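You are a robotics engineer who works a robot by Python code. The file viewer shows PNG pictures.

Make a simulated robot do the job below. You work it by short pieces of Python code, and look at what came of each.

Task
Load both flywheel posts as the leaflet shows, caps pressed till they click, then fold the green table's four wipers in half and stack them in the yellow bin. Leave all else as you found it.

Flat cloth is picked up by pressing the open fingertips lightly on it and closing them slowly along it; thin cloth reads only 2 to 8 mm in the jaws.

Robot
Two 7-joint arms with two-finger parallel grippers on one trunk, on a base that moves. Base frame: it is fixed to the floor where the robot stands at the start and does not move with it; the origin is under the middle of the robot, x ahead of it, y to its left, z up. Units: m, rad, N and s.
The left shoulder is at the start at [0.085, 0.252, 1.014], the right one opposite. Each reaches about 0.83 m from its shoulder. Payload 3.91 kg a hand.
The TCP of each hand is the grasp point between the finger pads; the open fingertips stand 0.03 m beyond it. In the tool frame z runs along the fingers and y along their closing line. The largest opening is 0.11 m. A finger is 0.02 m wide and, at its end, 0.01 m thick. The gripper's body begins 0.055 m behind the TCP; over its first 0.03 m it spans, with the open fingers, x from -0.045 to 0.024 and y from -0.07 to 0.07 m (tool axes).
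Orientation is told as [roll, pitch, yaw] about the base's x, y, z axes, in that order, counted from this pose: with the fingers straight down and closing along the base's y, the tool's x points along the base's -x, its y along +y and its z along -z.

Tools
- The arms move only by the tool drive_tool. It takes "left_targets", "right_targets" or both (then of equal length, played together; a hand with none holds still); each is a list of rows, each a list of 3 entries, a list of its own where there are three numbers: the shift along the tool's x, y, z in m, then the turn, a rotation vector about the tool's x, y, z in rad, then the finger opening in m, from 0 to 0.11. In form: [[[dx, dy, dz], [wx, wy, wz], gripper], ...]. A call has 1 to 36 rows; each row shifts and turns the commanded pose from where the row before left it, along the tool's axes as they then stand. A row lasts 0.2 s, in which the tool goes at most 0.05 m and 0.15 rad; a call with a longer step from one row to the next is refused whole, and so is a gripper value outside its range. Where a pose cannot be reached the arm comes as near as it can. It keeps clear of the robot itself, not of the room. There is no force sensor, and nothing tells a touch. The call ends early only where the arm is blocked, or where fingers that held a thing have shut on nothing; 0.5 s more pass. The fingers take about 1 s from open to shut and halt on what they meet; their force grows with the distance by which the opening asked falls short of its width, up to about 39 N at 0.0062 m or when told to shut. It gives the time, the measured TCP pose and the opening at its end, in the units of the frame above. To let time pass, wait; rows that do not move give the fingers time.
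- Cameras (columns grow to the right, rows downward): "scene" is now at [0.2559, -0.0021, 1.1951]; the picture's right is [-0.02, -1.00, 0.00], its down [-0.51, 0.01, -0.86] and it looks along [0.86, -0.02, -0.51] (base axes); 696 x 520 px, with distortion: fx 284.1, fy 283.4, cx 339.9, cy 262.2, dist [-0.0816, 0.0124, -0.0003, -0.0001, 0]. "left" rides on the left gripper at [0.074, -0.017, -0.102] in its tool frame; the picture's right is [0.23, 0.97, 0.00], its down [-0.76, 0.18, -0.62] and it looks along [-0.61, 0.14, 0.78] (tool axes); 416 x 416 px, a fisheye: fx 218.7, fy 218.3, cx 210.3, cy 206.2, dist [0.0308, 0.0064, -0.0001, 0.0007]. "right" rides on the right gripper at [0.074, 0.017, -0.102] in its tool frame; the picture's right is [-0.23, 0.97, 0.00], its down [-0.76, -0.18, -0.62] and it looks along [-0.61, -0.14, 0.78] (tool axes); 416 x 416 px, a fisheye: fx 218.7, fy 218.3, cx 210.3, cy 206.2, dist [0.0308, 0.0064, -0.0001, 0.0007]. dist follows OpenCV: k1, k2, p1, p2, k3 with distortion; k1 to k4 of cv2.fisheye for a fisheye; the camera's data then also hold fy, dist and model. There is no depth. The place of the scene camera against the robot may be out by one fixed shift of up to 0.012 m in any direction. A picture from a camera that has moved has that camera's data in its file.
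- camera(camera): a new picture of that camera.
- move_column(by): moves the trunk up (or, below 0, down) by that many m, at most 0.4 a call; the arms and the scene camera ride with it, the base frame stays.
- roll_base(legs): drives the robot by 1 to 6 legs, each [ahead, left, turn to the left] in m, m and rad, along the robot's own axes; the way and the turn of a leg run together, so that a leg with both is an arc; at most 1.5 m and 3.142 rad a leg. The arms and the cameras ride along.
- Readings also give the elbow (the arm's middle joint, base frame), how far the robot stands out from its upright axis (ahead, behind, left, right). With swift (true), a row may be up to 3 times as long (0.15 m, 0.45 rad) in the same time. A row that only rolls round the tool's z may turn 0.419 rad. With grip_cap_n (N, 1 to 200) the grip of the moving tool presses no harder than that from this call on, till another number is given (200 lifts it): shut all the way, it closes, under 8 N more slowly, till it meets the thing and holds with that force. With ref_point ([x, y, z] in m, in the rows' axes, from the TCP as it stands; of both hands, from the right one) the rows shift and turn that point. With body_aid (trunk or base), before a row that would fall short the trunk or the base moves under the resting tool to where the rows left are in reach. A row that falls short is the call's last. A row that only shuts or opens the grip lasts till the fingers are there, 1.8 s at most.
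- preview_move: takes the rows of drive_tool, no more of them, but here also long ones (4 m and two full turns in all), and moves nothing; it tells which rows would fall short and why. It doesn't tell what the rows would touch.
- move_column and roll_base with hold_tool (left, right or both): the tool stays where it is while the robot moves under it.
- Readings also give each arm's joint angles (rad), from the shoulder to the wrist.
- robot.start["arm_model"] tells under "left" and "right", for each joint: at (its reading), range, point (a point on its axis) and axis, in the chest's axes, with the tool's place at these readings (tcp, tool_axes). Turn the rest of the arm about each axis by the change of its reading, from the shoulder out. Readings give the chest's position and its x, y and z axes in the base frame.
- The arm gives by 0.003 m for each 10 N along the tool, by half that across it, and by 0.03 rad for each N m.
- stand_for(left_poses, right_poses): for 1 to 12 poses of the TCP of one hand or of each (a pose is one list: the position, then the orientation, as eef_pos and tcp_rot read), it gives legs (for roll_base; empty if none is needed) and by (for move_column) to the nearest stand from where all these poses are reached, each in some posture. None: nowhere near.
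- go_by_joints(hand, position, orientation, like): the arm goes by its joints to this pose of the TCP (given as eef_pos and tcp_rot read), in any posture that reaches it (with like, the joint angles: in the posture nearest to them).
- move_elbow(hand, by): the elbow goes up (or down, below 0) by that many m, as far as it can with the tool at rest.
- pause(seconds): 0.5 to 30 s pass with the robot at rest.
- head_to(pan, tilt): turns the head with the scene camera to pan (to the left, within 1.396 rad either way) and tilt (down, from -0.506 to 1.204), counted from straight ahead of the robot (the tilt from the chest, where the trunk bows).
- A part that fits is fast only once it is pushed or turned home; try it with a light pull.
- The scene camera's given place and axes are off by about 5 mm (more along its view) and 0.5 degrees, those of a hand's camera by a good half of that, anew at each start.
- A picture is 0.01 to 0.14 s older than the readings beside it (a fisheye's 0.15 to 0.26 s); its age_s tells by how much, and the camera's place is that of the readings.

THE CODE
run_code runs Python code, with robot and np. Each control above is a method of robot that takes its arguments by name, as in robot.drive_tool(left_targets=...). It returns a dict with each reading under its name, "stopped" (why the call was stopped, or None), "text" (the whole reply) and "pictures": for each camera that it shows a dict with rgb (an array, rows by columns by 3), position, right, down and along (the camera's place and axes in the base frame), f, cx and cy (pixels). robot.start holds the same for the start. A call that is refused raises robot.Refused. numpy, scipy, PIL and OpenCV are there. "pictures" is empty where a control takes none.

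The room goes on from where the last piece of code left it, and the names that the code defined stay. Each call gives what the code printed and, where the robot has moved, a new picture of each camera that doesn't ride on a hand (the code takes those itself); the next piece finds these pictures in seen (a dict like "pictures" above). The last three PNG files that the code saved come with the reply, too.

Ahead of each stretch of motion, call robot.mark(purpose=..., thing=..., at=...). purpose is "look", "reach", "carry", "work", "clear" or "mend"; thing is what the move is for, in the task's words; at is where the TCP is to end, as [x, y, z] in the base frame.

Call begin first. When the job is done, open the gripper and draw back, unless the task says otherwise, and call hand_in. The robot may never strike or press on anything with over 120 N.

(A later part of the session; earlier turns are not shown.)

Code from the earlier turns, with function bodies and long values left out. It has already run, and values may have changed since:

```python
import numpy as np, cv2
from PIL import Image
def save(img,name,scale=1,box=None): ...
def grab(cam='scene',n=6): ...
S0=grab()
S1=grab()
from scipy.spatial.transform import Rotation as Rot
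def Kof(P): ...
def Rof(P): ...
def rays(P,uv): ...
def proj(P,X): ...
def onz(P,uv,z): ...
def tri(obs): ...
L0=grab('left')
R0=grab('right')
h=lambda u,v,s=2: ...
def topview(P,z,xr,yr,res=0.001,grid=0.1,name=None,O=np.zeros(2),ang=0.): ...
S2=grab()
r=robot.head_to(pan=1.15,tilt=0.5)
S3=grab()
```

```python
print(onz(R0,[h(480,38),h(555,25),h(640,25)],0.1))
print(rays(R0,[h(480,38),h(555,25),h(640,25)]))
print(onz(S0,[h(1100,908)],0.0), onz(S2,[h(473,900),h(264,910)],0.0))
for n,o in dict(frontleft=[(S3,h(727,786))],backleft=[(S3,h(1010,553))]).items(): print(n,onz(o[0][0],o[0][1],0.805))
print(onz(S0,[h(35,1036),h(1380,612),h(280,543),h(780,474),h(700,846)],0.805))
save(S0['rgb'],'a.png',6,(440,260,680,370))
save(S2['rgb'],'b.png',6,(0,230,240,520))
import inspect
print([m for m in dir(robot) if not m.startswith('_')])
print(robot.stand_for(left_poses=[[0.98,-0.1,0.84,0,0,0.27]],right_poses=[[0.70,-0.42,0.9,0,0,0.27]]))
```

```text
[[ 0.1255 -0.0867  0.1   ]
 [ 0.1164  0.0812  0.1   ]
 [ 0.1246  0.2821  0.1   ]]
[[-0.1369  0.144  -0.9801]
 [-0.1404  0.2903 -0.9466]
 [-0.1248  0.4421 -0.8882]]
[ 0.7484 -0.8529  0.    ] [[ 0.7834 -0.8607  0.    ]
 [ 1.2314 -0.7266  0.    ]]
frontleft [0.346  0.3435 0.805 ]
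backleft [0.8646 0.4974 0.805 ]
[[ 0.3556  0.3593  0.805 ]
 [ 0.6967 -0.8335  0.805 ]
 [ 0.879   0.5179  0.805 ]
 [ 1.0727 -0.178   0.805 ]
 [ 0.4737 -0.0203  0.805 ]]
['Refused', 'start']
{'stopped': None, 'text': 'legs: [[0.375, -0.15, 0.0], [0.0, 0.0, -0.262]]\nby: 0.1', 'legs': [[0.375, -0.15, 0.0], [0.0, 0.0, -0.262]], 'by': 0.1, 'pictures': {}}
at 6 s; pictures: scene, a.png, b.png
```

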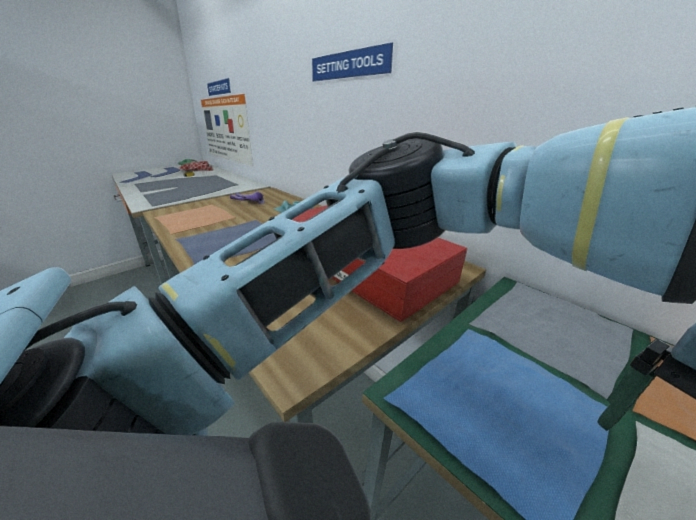

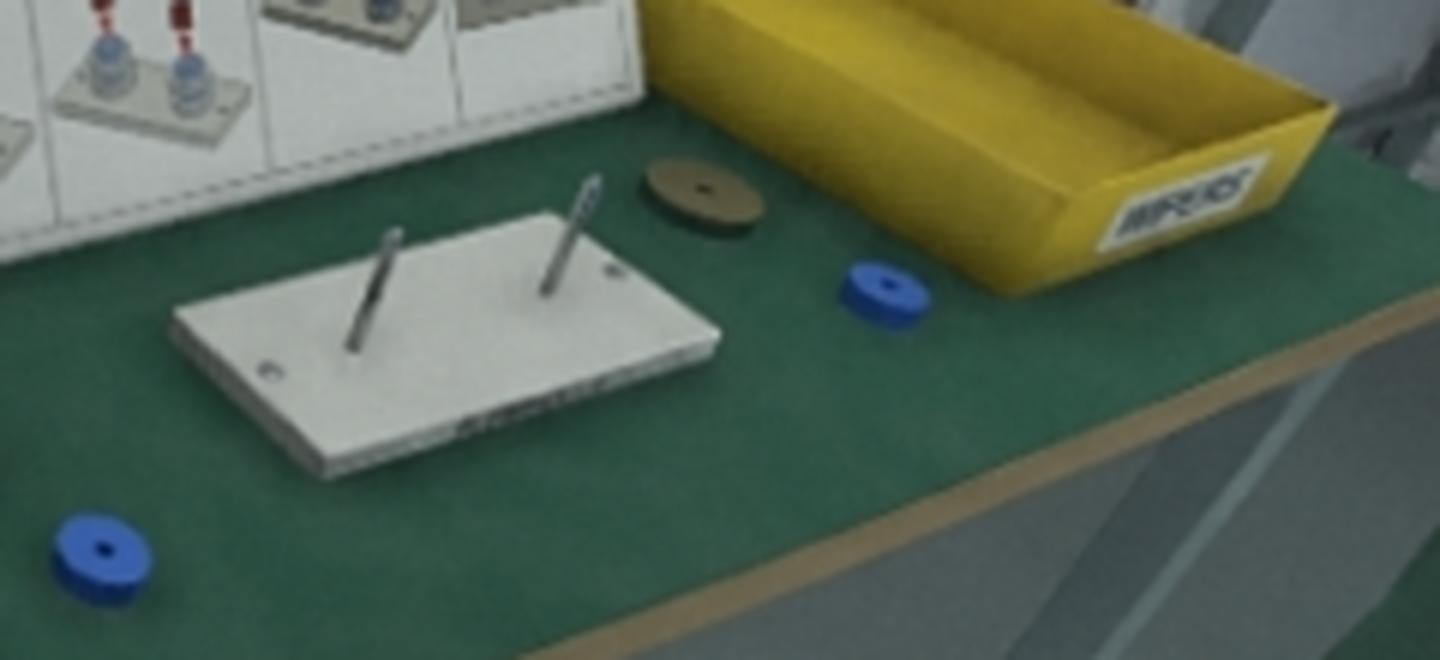

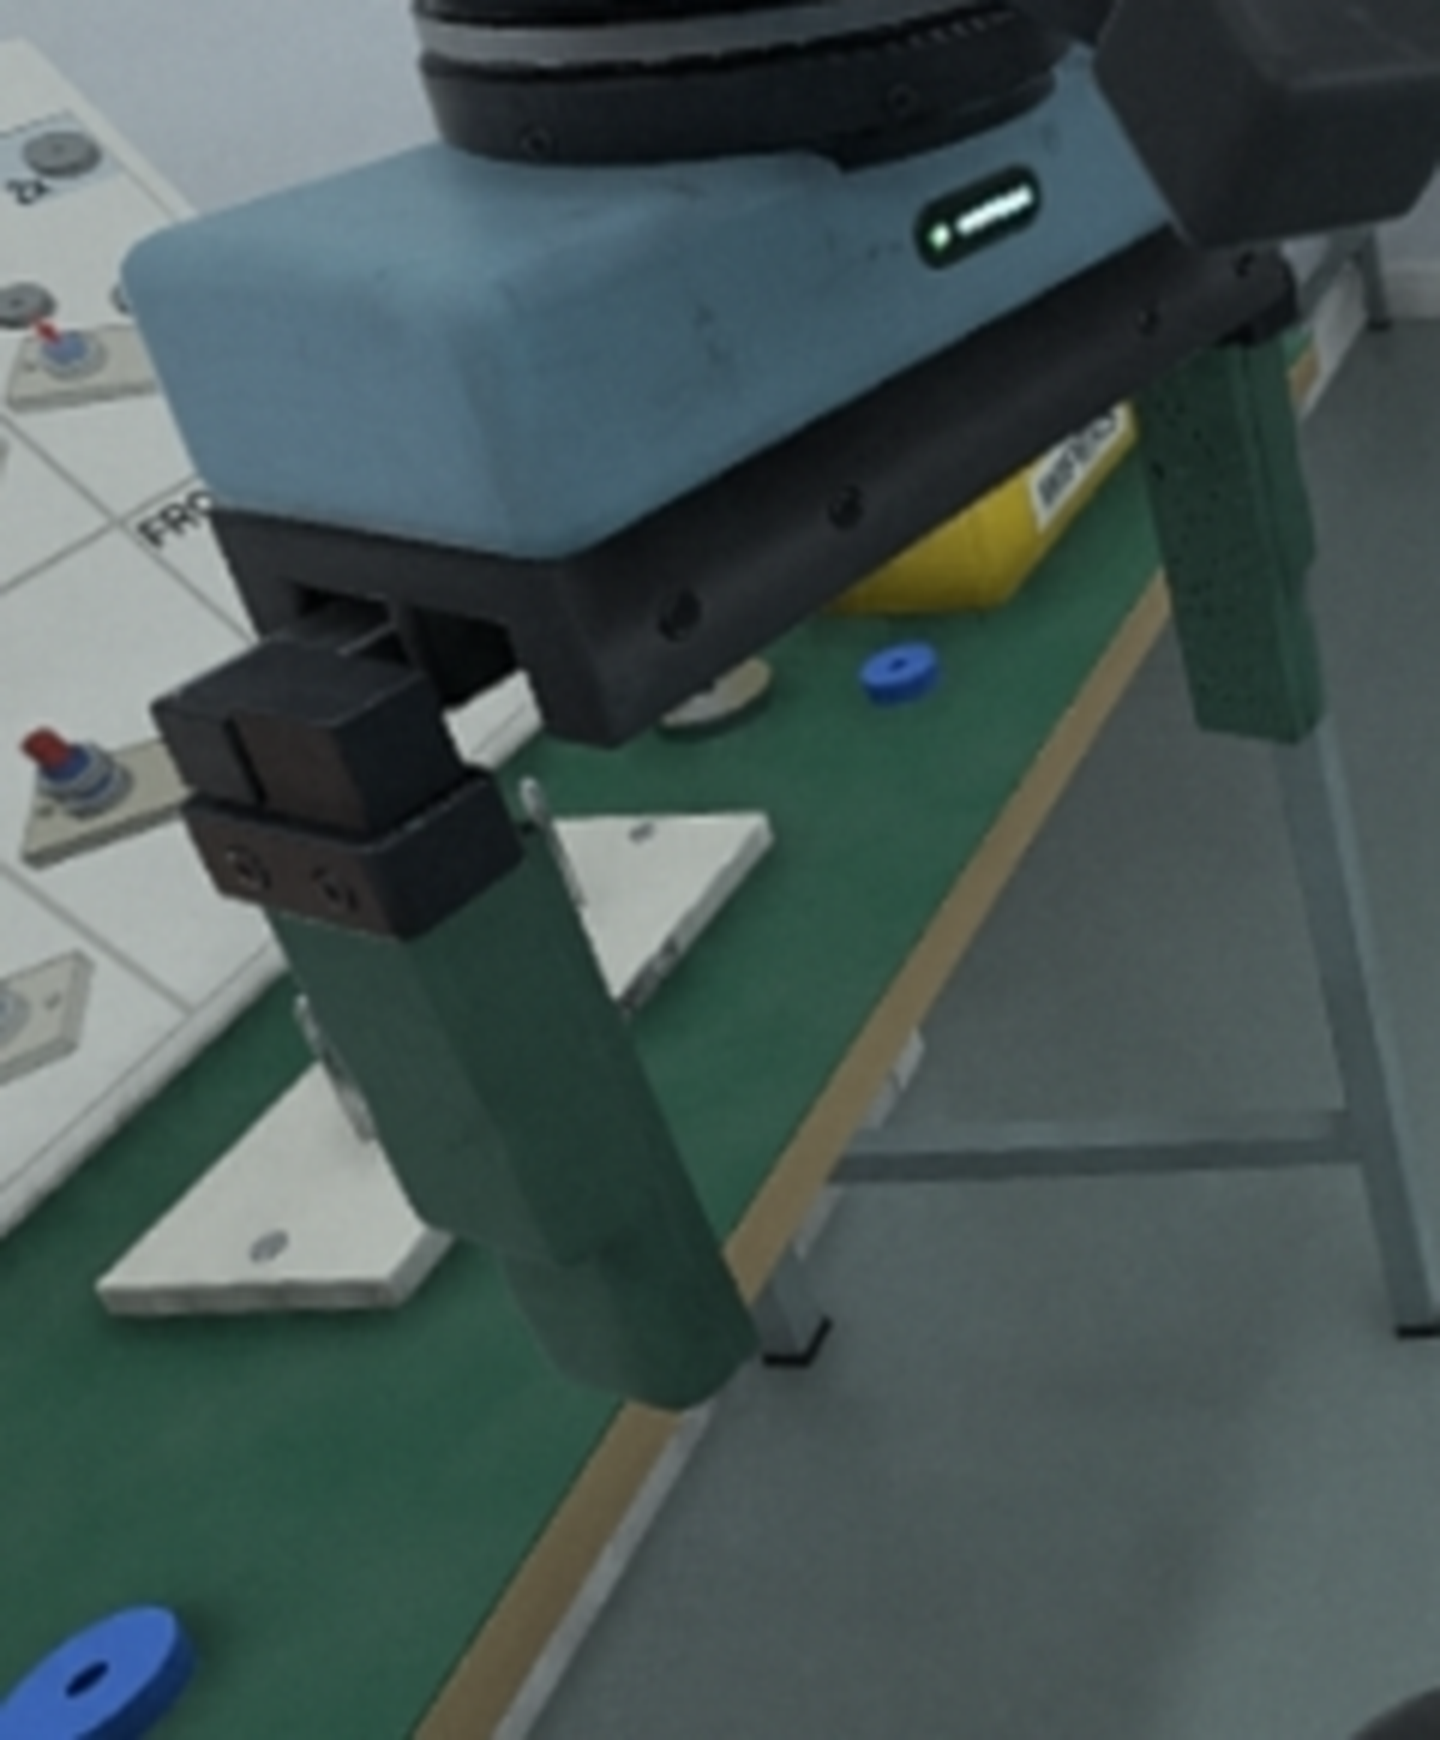

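```python
TA=0.278; TO=np.array([0.350,0.365,0.]); TR=Rot.from_euler('z',TA).as_matrix()
def W(p): return TO+np.array(p,float)@TR.T      # table -> world
def T(p): return (np.array(p,float)-TO)@TR       # world -> table
RD=np.diag([-1.,1,-1])
def rpy2R(r): return Rot.from_euler('xyz',r).as_matrix()@RD
def R2rpy(R): return Rot.from_matrix(R@RD).as_euler('xyz')
def TRot(yaw=0,pitch=0,roll=0): return TR@Rot.from_euler('xyz',[roll,pitch,yaw]).as_matrix()@RD
ST={}
def upd(r):
    for k,v in r.items():
        if k not in('pictures','text') : ST[k]=v
    return r
upd(r)
def pose(hd): return np.array(ST[hd+'_eef_pos'],float),rpy2R(ST[hd+'_tcp_rot'])
def show(hd=None):
    for x in ([hd] if hd else ['left','right']):
        p,R=pose(x); print(x,'T',T(p),'rpy',R2rpy(TR.T@R),'open',ST[x+'_opening'],'elbow',T(ST[x+'_elbow']),'q',ST[x+'_joint angles'])
def showbase():
    b=ST['robot x, y, heading']; print('base',T([b[0],b[1],0]),b[2]-TA,'chest',T(ST['chest position']),np.array(ST['chest axes'])[0],ST['trunk travel left (down, up)'],ST['stands out'])
def goto_base(u,v,th=0.,**kw):
    b=ST['robot x, y, heading']; d=W([u,v,0])[:2]-b[:2]; dth=TA+th-b[2]
    # constant twist leg
    c,s=np.cos(b[2]),np.sin(b[2]); dl=np.array([c*d[0]+s*d[1],-s*d[0]+c*d[1]])
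    if abs(dth)>1e-4:
        V=np.array([[np.sin(dth),-(1-np.cos(dth))],[1-np.cos(dth),np.sin(dth)]])/dth
        dl=np.linalg.solve(V,dl)
    r=upd(robot.roll_base(legs=[[float(dl[0]),float(dl[1]),float(dth)]],**kw)); print('stopped',r['stopped']); showbase(); return r
showbase(); show()
print(T([[0.715,-0.15,0.8],[0.84,-0.56,0.8],[0.905,-0.09,0.8],[0.879,0.518,0.8],[1.07,-0.178,0.8]]))
robot.mark(purpose='look',thing='flywheel parts behind the leaflet',at=W([0.21,-0.53,1.09]).tolist())
upd(robot.head_to(pan=-0.1,tilt=0.75))
r=upd(robot.move_column(by=0.12)); showbase(); show()
r=goto_base(-0.29,-0.60); show()
S4=grab(); save(S4['rgb'],'a.png',2)
```

```text
base [-0.4372 -0.2543  0.    ] -0.279 chest [-0.3706 -0.2738  1.0251] [ 0.8193  0.     -0.5734] [-0.274, 0.241] [0.54, 0.32, 0.41, 0.57]
left T [ 0.054  -0.3284  0.9685] rpy [ 0.006  0.007 -0.283] open 0.11 elbow [ 0.0343 -0.0254  1.1101] q [2.484, 0.387, -1.522, 1.679, -1.267, 1.705, -1.829]
right T [-0.176  -0.598   1.0483] rpy [-0.005  0.    -0.278] open 0.11 elbow [-0.4346 -0.7651  1.241 ] q [0.461, 2.286, 0.716, 2.204, 2.412, -1.494, 0.922]
[[ 0.2097 -0.5954  0.8   ]
 [ 0.2173 -1.024   0.8   ]
 [ 0.4088 -0.5898  0.8   ]
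 [ 0.5507  0.002   0.8   ]
 [ 0.5433 -0.7197  0.8   ]]
base [-0.4371 -0.2543  0.    ] -0.279 chest [-0.391  -0.2679  1.1402] [ 0.8886  0.0001 -0.4587] [-0.394, 0.121] [0.54, 0.29, 0.4, 0.55]
left T [ 0.0546 -0.3282  1.088 ] rpy [ 0.004  0.007 -0.285] open 0.11 elbow [ 0.027  -0.041   1.1711] q [2.143, 0.33, -1.255, 1.592, -1.461, 1.922, -1.85]
right T [-0.176  -0.598   1.1676] rpy [-0.007  0.    -0.278] open 0.11 elbow [-0.4475 -0.7407  1.3772] q [0.344, 2.374, 0.625, 2.142, 2.44, -1.438, 0.829]
stopped None
base [-0.2861 -0.5966  0.    ] 0.004999999999999949 chest [-0.2372 -0.5992  1.14  ] [ 0.8547  0.2435 -0.4585] [-0.395, 0.12] [0.54, 0.29, 0.41, 0.55]
left T [ 0.2076 -0.5352  1.088 ] rpy [ 0.003  0.005 -0.008] open 0.11 elbow [ 0.1028 -0.2674  1.172 ] q [2.145, 0.33, -1.255, 1.593, -1.461, 1.92, -1.85]
right T [ 0.0601 -0.8577  1.1691] rpy [-0.007 -0.002 -0.001] open 0.11 elbow [-0.1618 -1.0706  1.377 ] q [0.346, 2.374, 0.625, 2.142, 2.44, -1.44, 0.827]
at 13 s; pictures: scene, a.png
```

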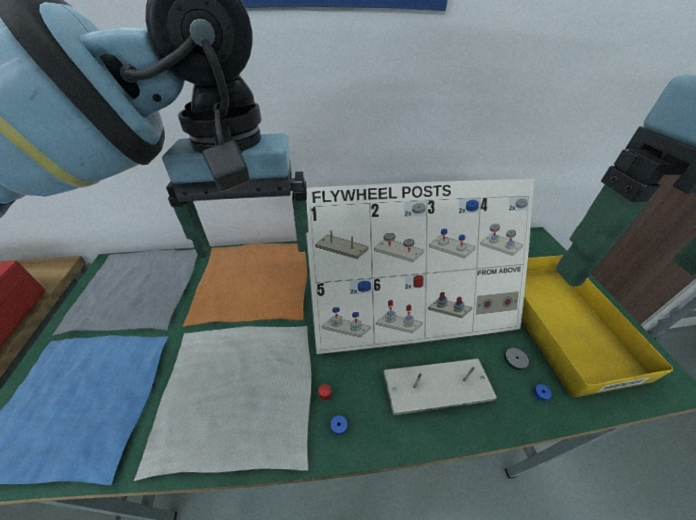

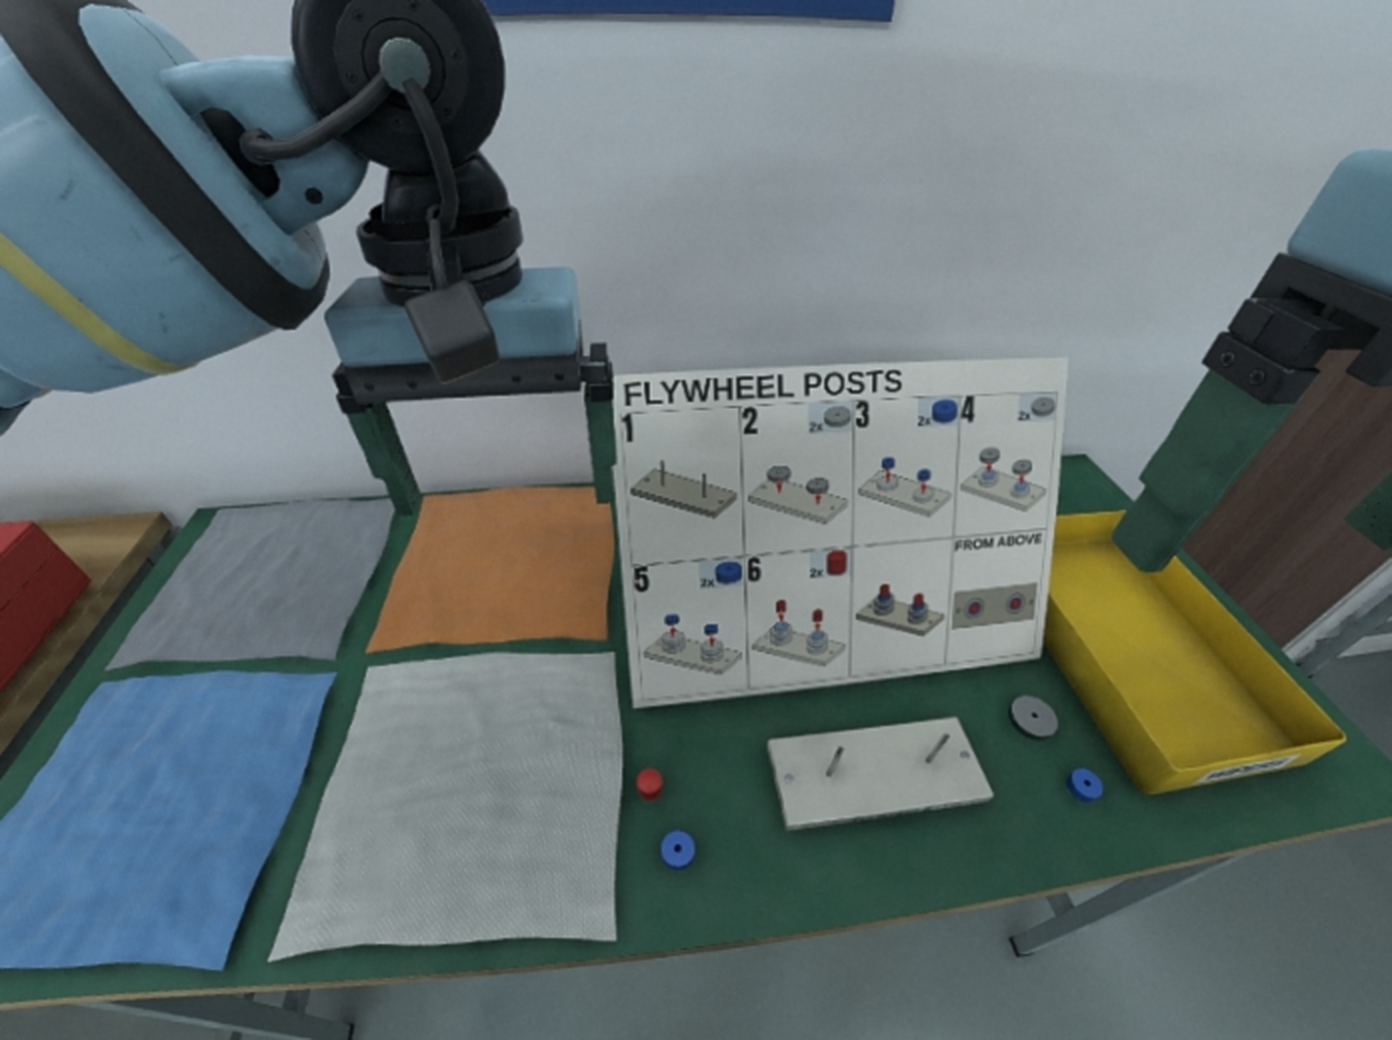

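```python
S4=grab(n=12)
save(S4['rgb'],'a.png',6,(300,170,545,360))
L1=grab('left'); R1=grab('right')
save(L1['rgb'],'l.png',2); save(R1['rgb'],'r.png',2)
for n,o in dict(tl=[(S0,h(770,334)),(S1,h(348,299)),(S4,h(614,375))],bl=[(S0,h(811,623)),(S1,h(490,584)),(S4,h(634,707))],br=[(S0,h(1095,552)),(S1,h(724,442)),(S4,h(1041,657))],tr=[(S0,h(1063,321)),(S1,h(645,246)),(S4,h(1068,358))]).items():
    X,e=tri(o); print(n,T(X),e)
```

```text
tl [ 0.3585 -0.5937  1.0714] [array([ 0. , -1.1]), array([1.7, 2. ]), array([-1. , -1.1])]
bl [ 0.2009 -0.5896  0.8125] [array([ 0.2, -1.1]), array([1.6, 1.4]), array([-1.1, -1.1])]
br [ 0.2121 -1.0107  0.8106] [array([ 0., -1.]), array([1.4, 0.8]), array([-1.7, -1. ])]
tr [ 0.3639 -1.0111  1.0692] [array([-0.1, -0.8]), array([1. , 0.8]), array([-1.1, -0.6])]
at 13 s; pictures: a.png, l.png, r.png
```

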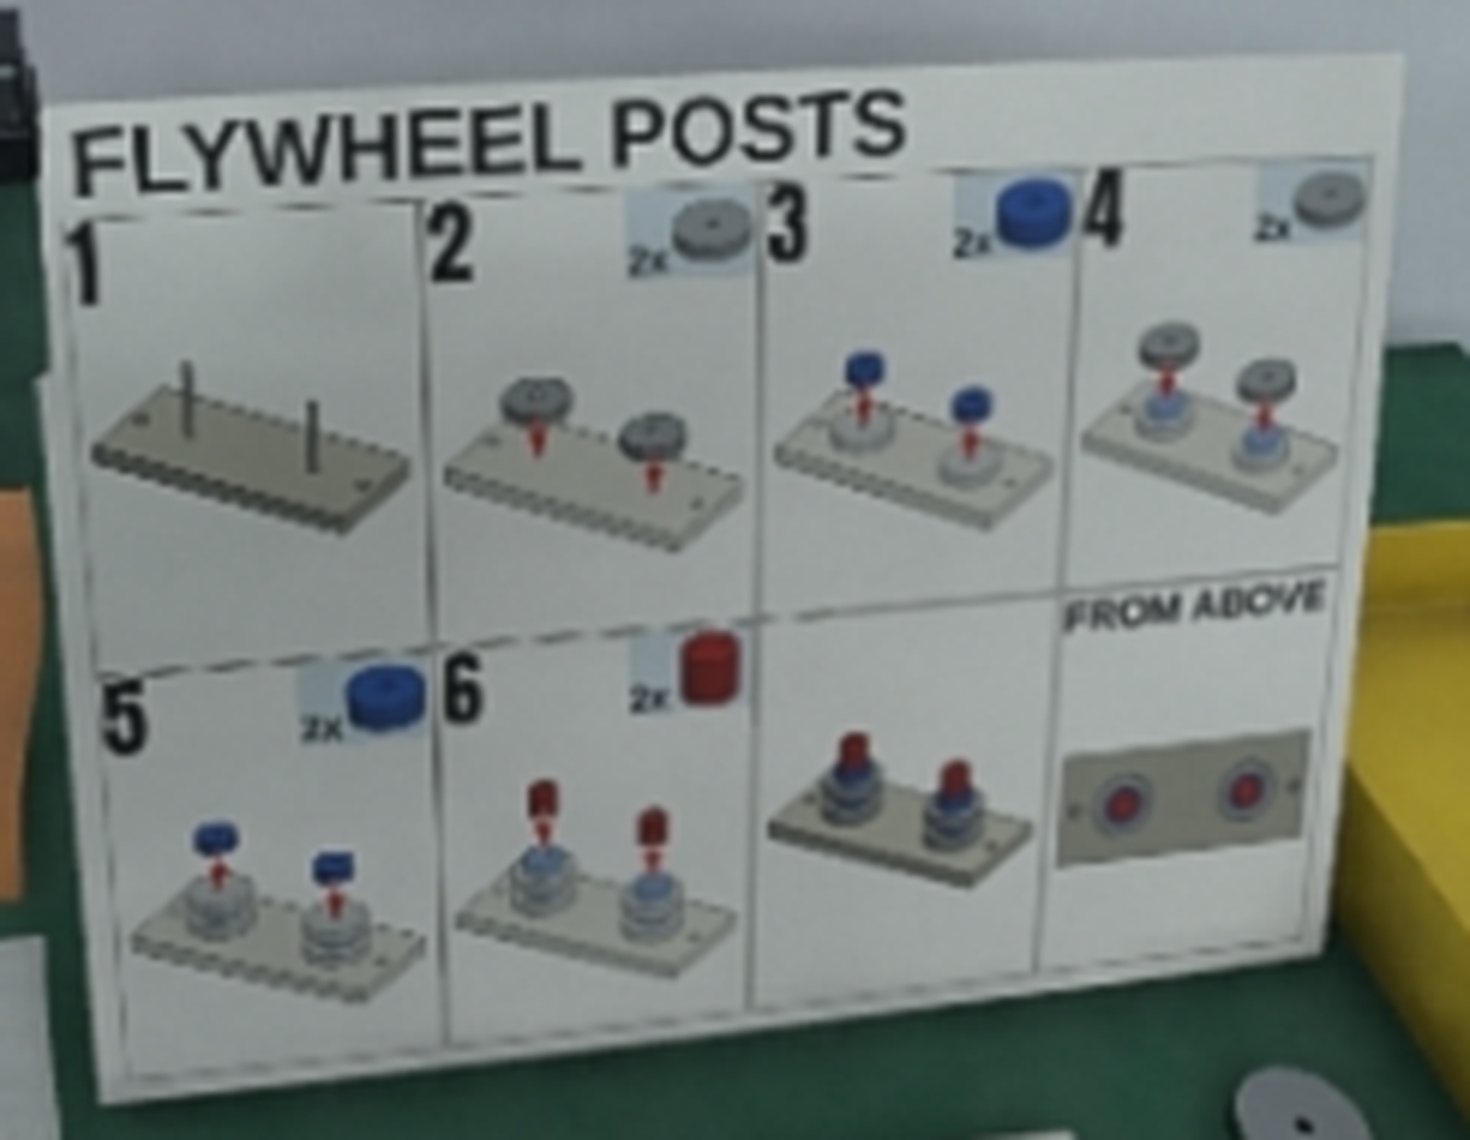

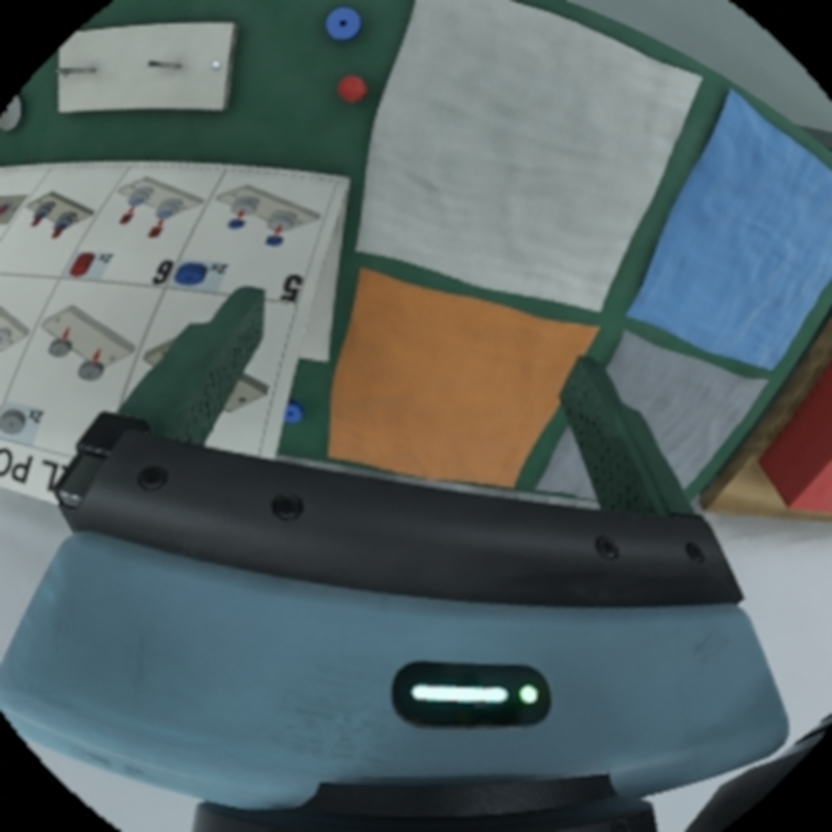

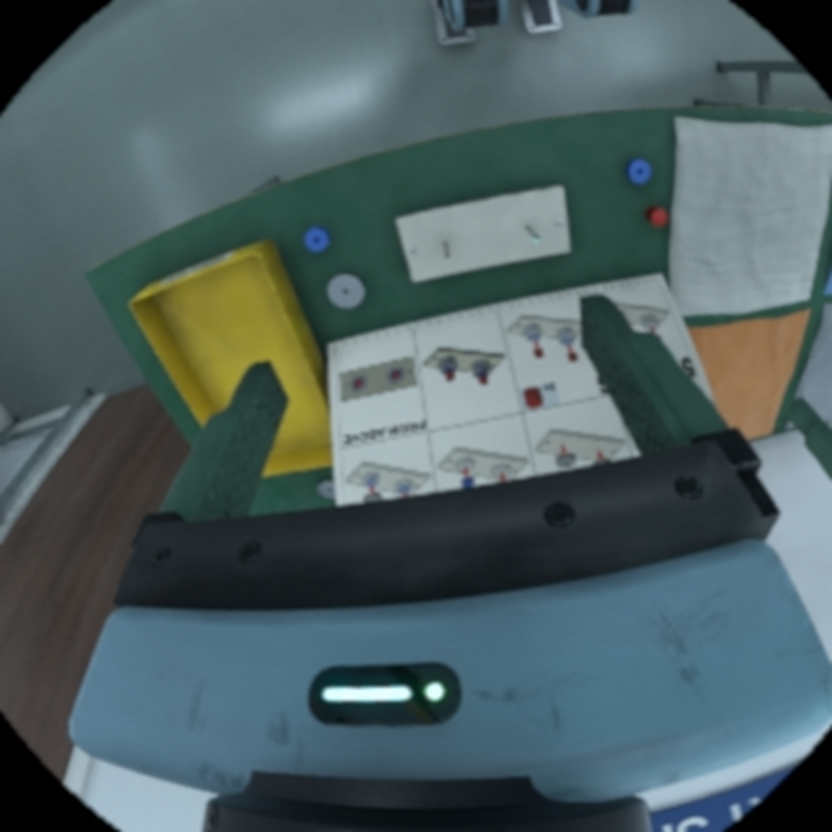

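```python
AM=robot.start['arm_model']
def chestT(st=None):
    st=st or ST
    return np.array(st['chest position'],float),np.array(st['chest axes'],float).T
def fk(hd,q,ch=None):
    m=AM[hd]; R=np.eye(3); t=np.zeros(3); pts=[];axs=[]
    for i in range(7):
        p=np.array(m['point'][i]); a=np.array(m['axis'][i]); a=a/np.linalg.norm(a)
        pts.append(R@p+t); axs.append(R@a)
        Ri=Rot.from_rotvec(a*(q[i]-m['at'][i])).as_matrix()
        t=R@(p-Ri@p)+t; R=R@Ri
    tcp=R@np.array(m['tcp'])+t; Rt=R@np.array(m['tool_axes']).T
    cp,cR=ch if ch is not None else chestT()
    return cp+cR@tcp,cR@Rt,cp+np.array(pts)@cR.T,np.array(axs)@cR.T
for hd in('left','right'):
    p,R,pts,ax=fk(hd,ST[hd+'_joint angles']); print(p,ST[hd+'_eef_pos'],R2rpy(R),ST[hd+'_tcp_rot']); print(T(pts)); print(np.linalg.norm(np.diff(pts,axis=0),axis=1),np.linalg.norm(pts[5]-p))
CAM={}
for hd,P in(('left',L1),('right',R1)):
    p,R=pose(hd); CAM[hd]=(R.T@(P['position']-p),R.T@Rof(P)); print(CAM[hd])
def virt(hd,p,R):
    P=dict(L1); P['position']=p+R@CAM[hd][0]; C=R@CAM[hd][1]; P['right'],P['down'],P['along']=C.T; return P
def viewcheck(hd,p,R,pts,name):
    P=virt(hd,p,R); im=(L1 if hd=='left' else R1)['rgb'].copy()//2
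    for uv in proj(P,pts): cv2.circle(im,tuple(int(x) for x in uv),2,(255,255,0),-1)
    print('cam',T(P['position'])); save(im,name)
strip=W([[u,v,0.81] for u in(0.42,0.53) for v in np.arange(-1.25,-0.55,0.05)])
pl=W([0.36,-0.47,1.02]); Rl=TR@Rot.from_euler('x',-0.45).as_matrix()@Rot.from_euler('z',-0.9).as_matrix()@RD
viewcheck('left',pl,Rl,strip,'a.png')
pl2=W([0.37,-0.48,1.0]); Rl2=TR@Rot.from_euler('x',-0.55).as_matrix()@Rot.from_euler('y',-0.1).as_matrix()@Rot.from_euler('z',-0.3).as_matrix()@RD
viewcheck('left',pl2,Rl2,strip,'b.png')
```

```text
[ 0.697  -0.0923  1.0882] [0.6965, -0.0927, 1.088] [0.0039 0.0047 0.2719] [0.003, 0.005, 0.27]
[[-0.2194 -0.4172  1.1307]
 [-0.2193 -0.3472  1.1307]
 [-0.1254 -0.3149  1.1399]
 [ 0.1023 -0.2664  1.1716]
 [ 0.1558 -0.3464  1.2078]
 [ 0.2091 -0.5356  1.2782]
 [ 0.2088 -0.5355  1.2232]]
[0.07   0.0998 0.235  0.1028 0.2088 0.055 ] 0.19001150545274045
[ 0.6429 -0.4435  1.1686] [0.6432, -0.4433, 1.1691] [-0.0087 -0.0013  0.2795] [-0.007, -0.002, 0.277]
[[-0.2194 -0.7812  1.1309]
 [-0.2194 -0.8512  1.131 ]
 [-0.2101 -0.9205  1.2023]
 [-0.1626 -1.0696  1.3774]
 [-0.0804 -1.0085  1.3869]
 [ 0.0596 -0.8562  1.3585]
 [ 0.0597 -0.8567  1.3035]]
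[0.07   0.0999 0.2348 0.1028 0.2088 0.0551] 0.18998409102537683
(array([ 0.0735, -0.0162, -0.103 ]), array([[ 0.2298, -0.7619, -0.6055],
       [ 0.9732,  0.1803,  0.1424],
       [ 0.0007, -0.622 ,  0.783 ]]))
(array([ 0.0729,  0.0163, -0.1025]), array([[-0.225 , -0.7629, -0.6061],
       [ 0.9744, -0.1752, -0.1412],
       [ 0.0015, -0.6224,  0.7827]]))
cam [ 0.3016 -0.3825  1.0921]
cam [ 0.2851 -0.4251  1.0777]
at 13 s; pictures: a.png, b.png
```

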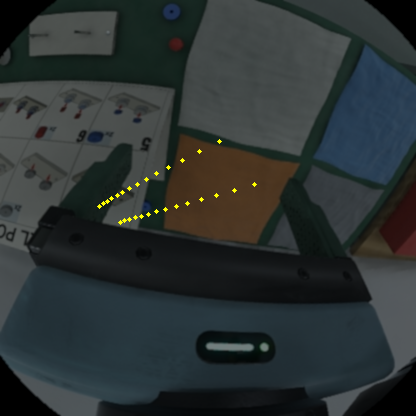

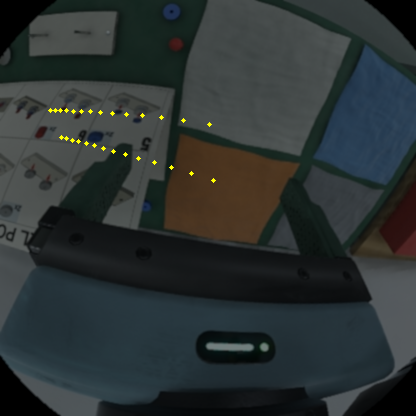

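```python
def dense(p0,R0,g0,wps,blend=0.03):
    # wps: list of (p,R,g); returns dense samples with rounded corners
    P=[np.array(p0,float)];Q=[R0];G=[g0]
    for p,R,g in wps:
        P.append(np.array(p,float)); Q.append(Q[-1] if R is None else R); G.append(G[-1] if g is None else g)
    return P,Q,G
def mkposes(p0,R0,g0,wps,v=0.04,w=0.12,n=None,ease=True):
    P,Q,G=dense(p0,R0,g0,[x[:3] for x in wps])
    # duration of each leg in rows; a 4th entry gives a leg's own speed
    d=[]
    for i in range(len(wps)):
        vi=wps[i][3] if len(wps[i])>3 else v
        a=Rot.from_matrix(Q[i].T@Q[i+1]).magnitude()
        d.append(max(np.linalg.norm(P[i+1]-P[i])/vi,a/w,abs(G[i+1]-G[i])/0.03,1e-6))
    c=np.r_[0,np.cumsum(d)]; tot=c[-1]
    N=n or max(1,int(np.ceil(tot+(1 if ease and tot>1.5 else 0))))
    wgt=np.ones(N)
    if ease and N>=3: wgt[0]=wgt[-1]=0.5
    s=np.cumsum(wgt)/wgt.sum()*tot
    out=[]
    for si in s:
        i=min(np.searchsorted(c,si-1e-9)-1,len(d)-1); i=max(i,0); f=np.clip((si-c[i])/d[i],0,1)
        rv=Rot.from_matrix(Q[i].T@Q[i+1]).as_rotvec()
        out.append((P[i]+(P[i+1]-P[i])*f,Q[i]@Rot.from_rotvec(rv*f).as_matrix(),G[i]+(G[i+1]-G[i])*f))
    return out
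def torows(p0,R0,poses):
    rows=[];p,R=p0,R0
    for p1,R1,g in poses:
        rows.append([(R.T@(p1-p)).tolist(),Rot.from_matrix(R.T@R1).as_rotvec().tolist(),float(np.clip(g,0,0.11))]); p,R=p1,R1
    return rows
GR={'left':0.11,'right':0.11}
def plan(hd,wps,start=None,**kw):
    p0,R0=start or pose(hd)
    return torows(p0,R0,mkposes(p0,R0,GR[hd],wps,**kw))
def prev(hd,wps,**kw):
    r=robot.preview_move(**{hd+'_targets':plan(hd,wps,**kw)}); print(r['text']); return r
def drive(rows,**kw):
    r=upd(robot.drive_tool(**{hd+'_targets':x for hd,x in rows.items()},**kw))
    for hd,x in rows.items(): GR[hd]=x[-1][2]
    if r['stopped']: print('STOPPED',r['stopped'],r['text'])
    return r
def move(hd,wps,dk={},quiet=False,**kw):
    rows=plan(hd,wps,**kw)
    for i in range(0,len(rows),36):
        r=drive({hd:rows[i:i+36]},**dk)
        if r['stopped']: break
    if not quiet: show(hd)
    return r
pl2=W([0.39,-0.48,1.0])
r=prev('left',[(pl2,Rl2,None)]); print(r.keys())
```

```text
every row is in reach
dict_keys(['stopped', 'text', 'every row is in reach', 'pictures'])
at 13 s; pictures: scene
```

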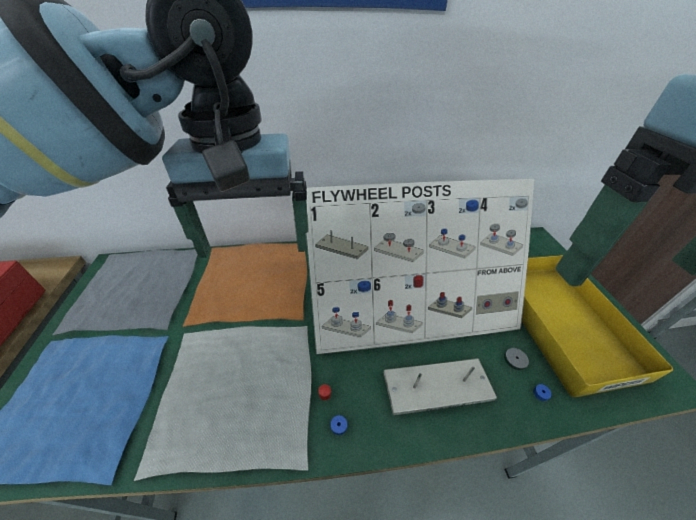

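```python
pl2=W([0.39,-0.465,1.0])
p0,R0_=pose('left')
Rm=R0_@Rot.from_rotvec(Rot.from_matrix(R0_.T@Rl2).as_rotvec()*0.45).as_matrix()
robot.mark(purpose='look',thing='flywheel parts behind the leaflet',at=pl2.tolist())
move('left',[(W([0.28,-0.485,1.055]),Rm,None),(pl2,Rl2,None)])
L2=grab('left',10); save(L2['rgb'],'l.png',3)
showbase()
```

```text
left T [ 0.39   -0.4653  0.9998] rpy [-0.508 -0.239 -0.21 ] open 0.11 elbow [ 0.096  -0.2396  1.1041] q [1.927, 0.415, -1.19, 0.997, -1.435, 1.408, -2.875]
base [-0.286  -0.5968  0.    ] 0.004999999999999949 chest [-0.237  -0.6001  1.1398] [ 0.8544  0.2437 -0.4588] [-0.395, 0.12] [0.72, 0.29, 0.44, 0.55]
at 15 s; pictures: scene, l.png
```

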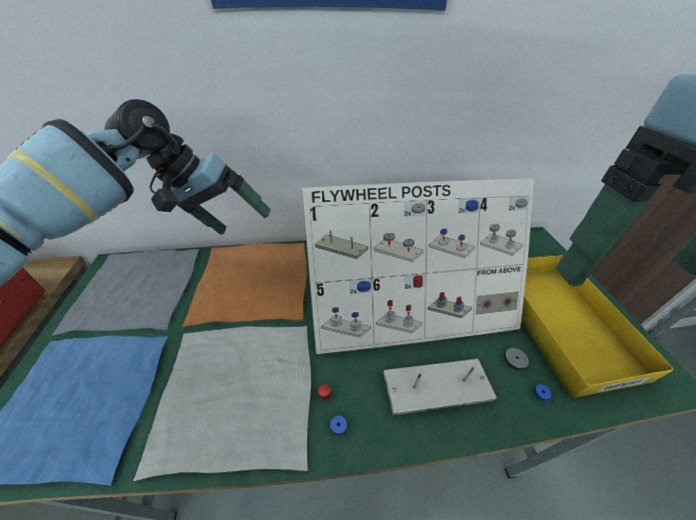

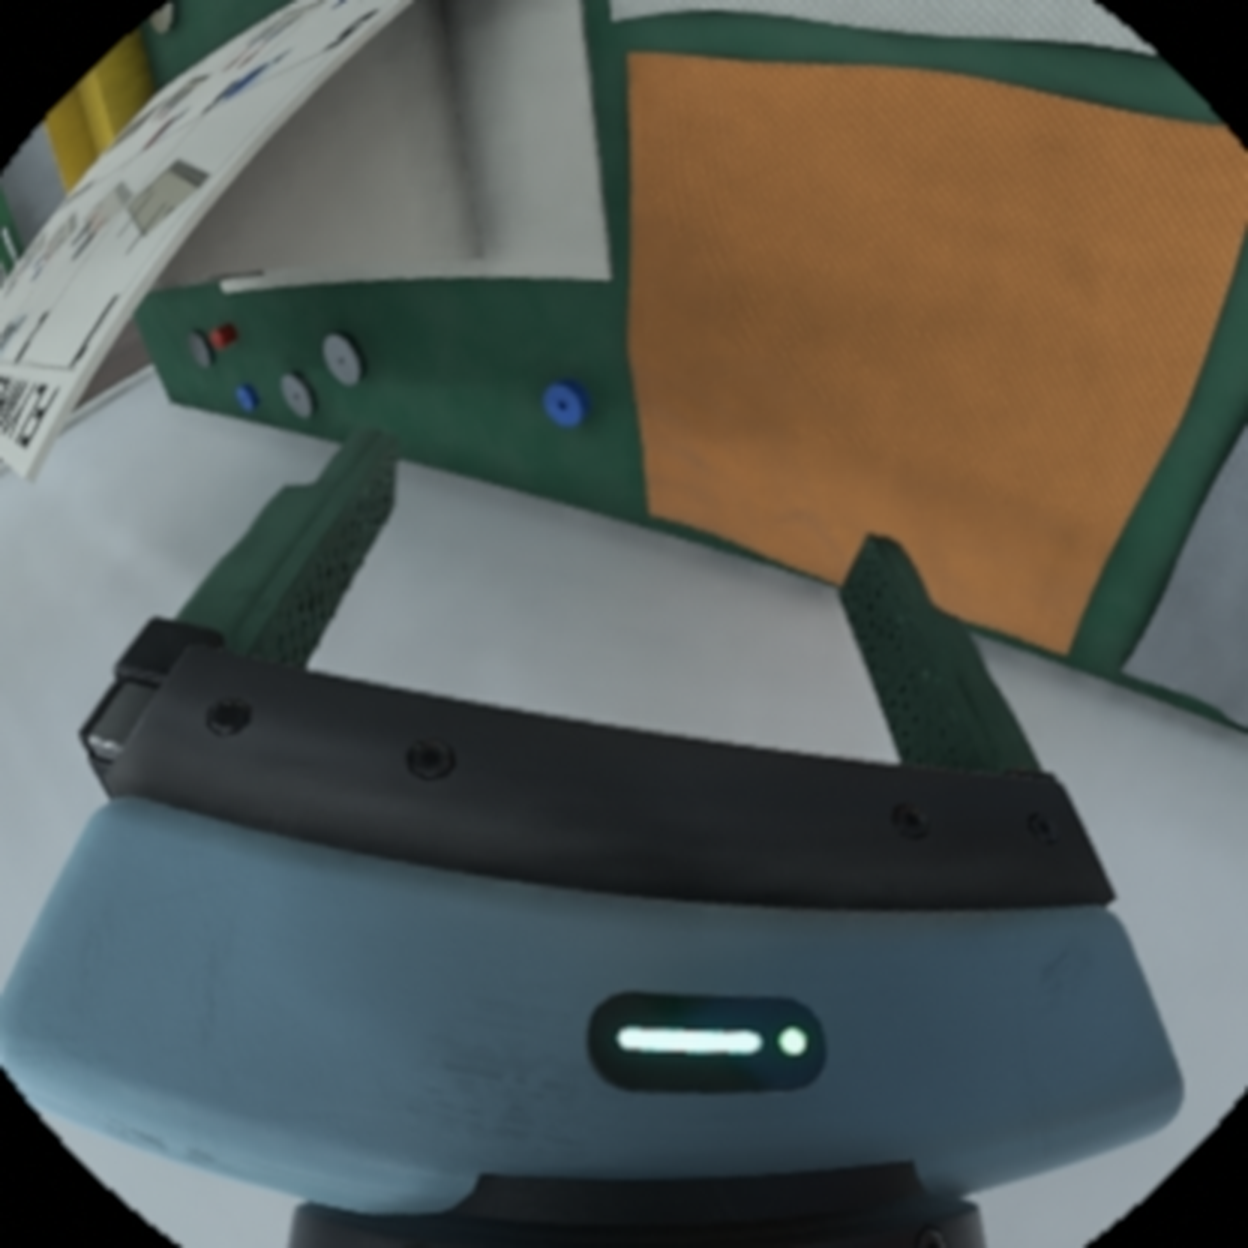

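```python
h3=lambda u,v:h(u,v,3)
for z in (0.805,0.815):
  print(z)
  for n,uv in dict(sp_l=(563,404),d1=(341,360),d2=(294,396),sp_r=(244,398),cap=(219,337),d3=(200,348),tabBR=(172,400),back1=(400,460),back2=(1240,727),footBL=(611,279),footBR=(222,290)).items():
    print(n,T(onz(L2,h3(*uv),z)))
print('d3',T(onz(R1,h(328,489),0.815)))
for n,o in dict(sp_l=[(L2,h3(563,404)),(L1,h(291,413)),(S0,h(740,498))],d3=[(L2,h3(200,348)),(R1,h(329,489))],foot=[(L2,h3(611,279)),(L1,h(329,361))],
   tl=[(L2,h3(30,478)),(S4,h(607,375))],
   spf=[(L1,h(343,23)),(R1,h(639,171)),(S4,h(678,848))],capf=[(L1,h(351,89)),(R1,h(656,217)),(S4,h(650,780))],
   df=[(R1,h(345,292)),(S4,h(1035,715)),(S0,h(1115,583))],spr=[(R1,h(316,240)),(S4,h(1087,783)),(S0,h(1175,615))]).items():
    X,e=tri(o); print(n,T(X),e)
def ttop(P,z,ur,vr,res=0.001,grid=0.1,name=None): return topview(P,z,ur,vr,res,grid,name,TO[:2],TA)
ttop(L2,0.812,(0.3,0.62),(-1.35,-0.3),0.0008,name='a.png')
ttop(S4,0.808,(-0.05,0.62),(-1.35,0.05),0.001,name='b.png')
save(L2['rgb'],'c.png',10,(30,70,170,160))
```

```text
0.805
sp_l [ 0.4682 -0.6347  0.805 ]
d1 [ 0.4598 -0.8477  0.805 ]
d2 [ 0.5016 -0.9426  0.805 ]
sp_r [ 0.5146 -1.0508  0.805 ]
cap [ 0.4459 -1.0554  0.805 ]
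d3 [ 0.4598 -1.1145  0.805 ]
tabBR [ 0.5386 -1.2774  0.805 ]
back1 [ 0.5439 -0.8091  0.805 ]
back2 [ 0.5389 -0.2245  0.805 ]
footBL [ 0.3906 -0.5937  0.805 ]
footBR [ 0.3973 -1.0119  0.805 ]
0.815
sp_l [ 0.4622 -0.6265  0.815 ]
d1 [ 0.4541 -0.8317  0.815 ]
d2 [ 0.4943 -0.9231  0.815 ]
sp_r [ 0.5069 -1.0273  0.815 ]
cap [ 0.4408 -1.0317  0.815 ]
d3 [ 0.4541 -1.0887  0.815 ]
tabBR [ 0.5301 -1.2456  0.815 ]
back1 [ 0.5352 -0.7945  0.815 ]
back2 [ 0.5303 -0.2313  0.815 ]
footBL [ 0.3874 -0.587   0.815 ]
footBR [ 0.3939 -0.9898  0.815 ]
d3 [ 0.4617 -1.1074  0.815 ]
sp_l [ 0.4585 -0.6217  0.8188] [array([ 0.7, -0.7]), array([1.7, 2.5]), array([2.2, 0.7])]
d3 [ 0.4601 -1.1055  0.8116] [array([-0.6,  1.1]), array([ 0. , -1.2])]
foot [ 0.3889 -0.593   0.8029] [array([ 1.1, -1.4]), array([-0.7,  1. ])]
tl [ 0.3519 -0.5899  1.0679] [array([-3. ,  5.7]), array([0.3, 2.8])]
spf [ 0.0725 -0.6252  0.809 ] [array([0.3, 2.4]), array([ 1.2, -2.2]), array([ 2.5, -1. ])]
capf [ 0.1263 -0.6074  0.8137] [array([0.4, 2.8]), array([ 1.6, -1.7]), array([3. , 0.1])]
df [ 0.1521 -0.9729  0.8085] [array([-0.6, -1.3]), array([-0.6, -1.6]), array([-0.2, -0. ])]
spr [ 0.0837 -0.9851  0.8088] [array([-0.7, -1.6]), array([-1.3, -2.3]), array([0.1, 0.1])]
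at 15 s; pictures: a.png, b.png, c.png
```

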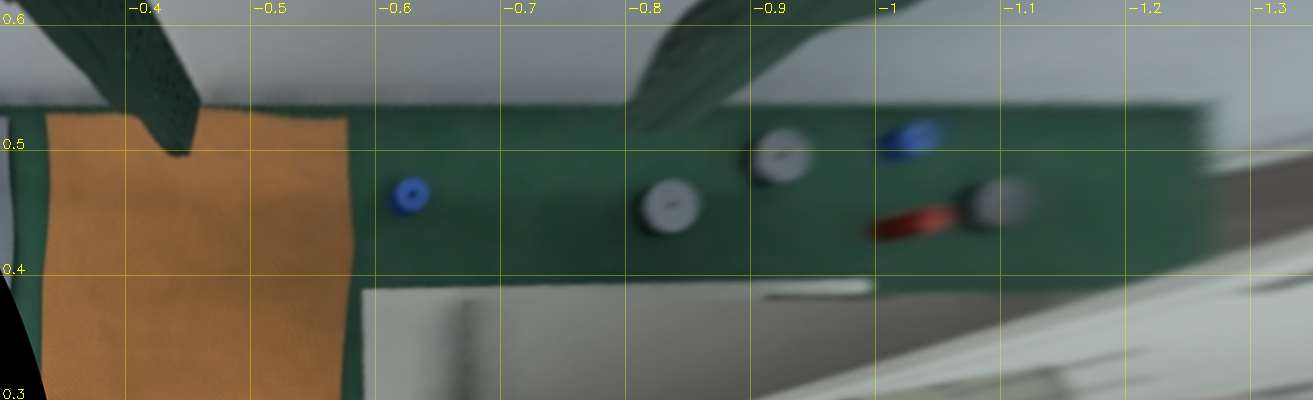

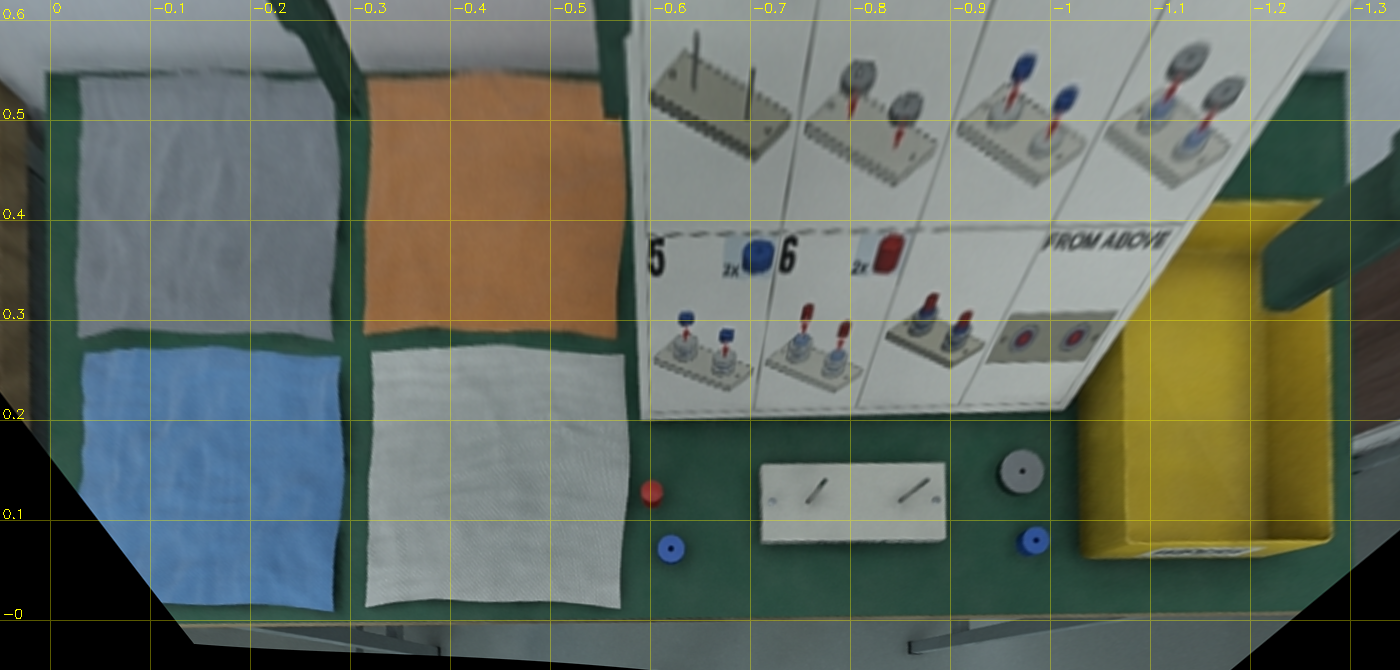

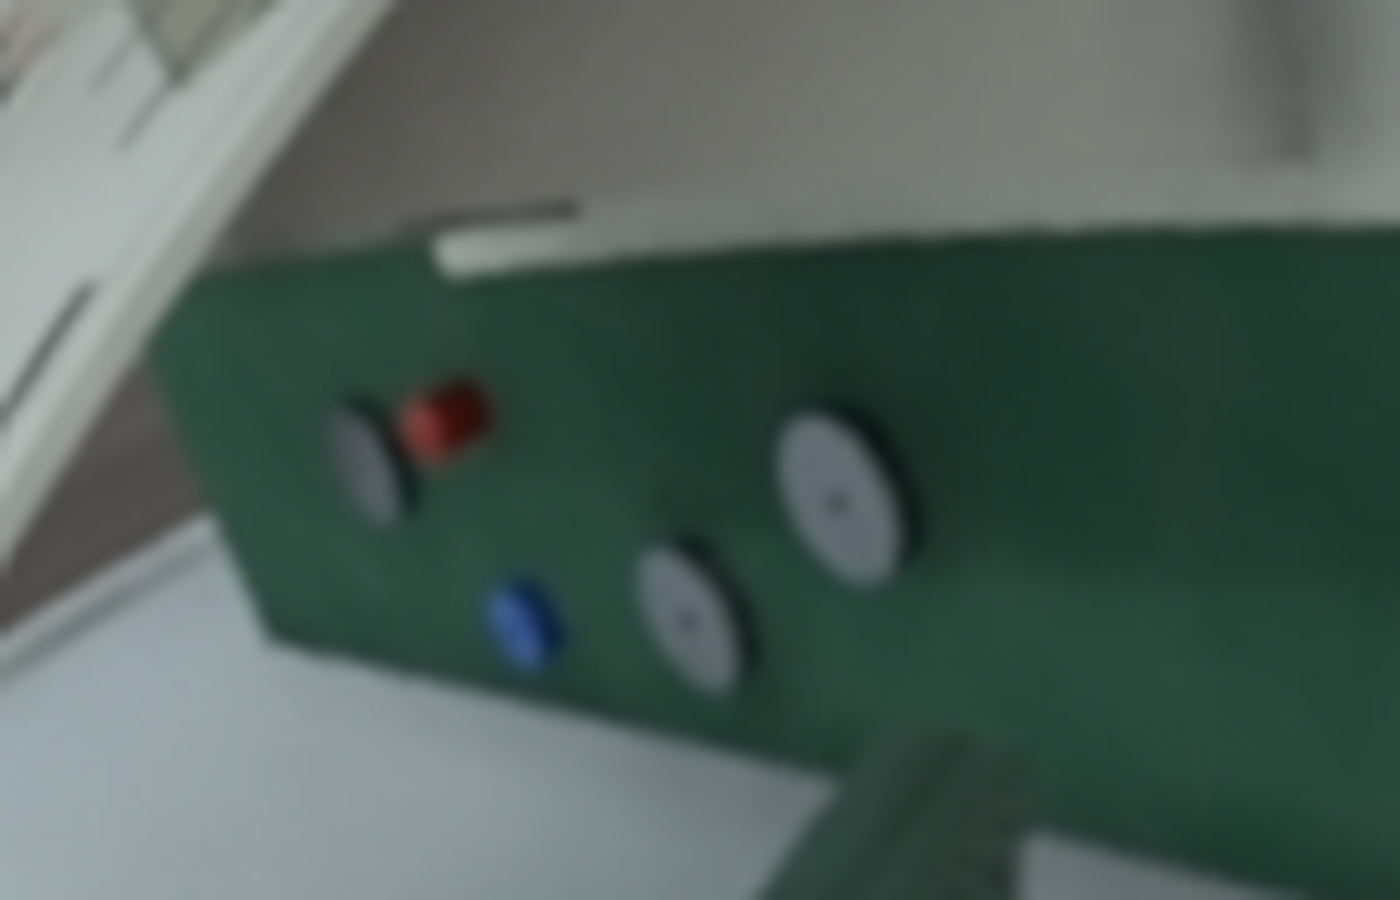

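```python
X,e=tri([(S0,h(903,109)),(S1,h(440,44)),(S4,h(892,21))]); print('sign',T(X),e)
X,e=tri([(S0,h(594,86)),(S4,h(424,17))]); print('sign L',T(X),e)
print('baseboard',T(onz(S3,h(752,762),0.0)),T(onz(S3,h(770,748),0.08)), T(onz(S4,[h(1283,680)],0.0)))
print('door/floor',T(onz(S1,[h(960,440),h(1392,525)],0.0)))
print('right table',T(onz(S2,[h(721,623),h(698,560),h(460,568)],0.0)))
print('legs',T(onz(S4,[h(1020,950),h(346,1032)],0.0)),T(onz(S2,[h(473,900),h(264,910)],0.0)))
print('teal bench',T(onz(S2,[h(968,470),h(1392,690)],0.85)))
save(R1['rgb'],'a.png',8,(190,0,340,50))
save(R0['rgb'],'b.png',8,(190,0,360,50))
```

```text
sign [ 0.5626 -0.8613  1.309 ] [array([-0.3, -1. ]), array([1.3, 1.7]), array([-0.7, -0.8])]
sign L [ 0.5484 -0.4565  1.3093] [array([-0.3, -0.9]), array([0.6, 1.2])]
baseboard [0.5232 0.3929 0.    ] [0.5357 0.3525 0.08  ] [ 0.5139 -2.3579  0.    ]
door/floor [[ 0.3053 -3.152   0.    ]
 [-1.4047 -3.6107  0.    ]]
right table [[-0.6764 -2.48    0.    ]
 [-0.6633 -3.1477  0.    ]
 [ 0.5791 -3.1593  0.    ]]
legs [[ 0.0428 -1.2817  0.    ]
 [ 0.0399 -0.0186  0.    ]] [[ 0.0804 -1.2976  0.    ]
 [ 0.548  -1.2915  0.    ]]
teal bench [[-1.1835 -1.7325  0.85  ]
 [-1.1314 -0.7835  0.85  ]]
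at 15 s; pictures: a.png, b.png
```

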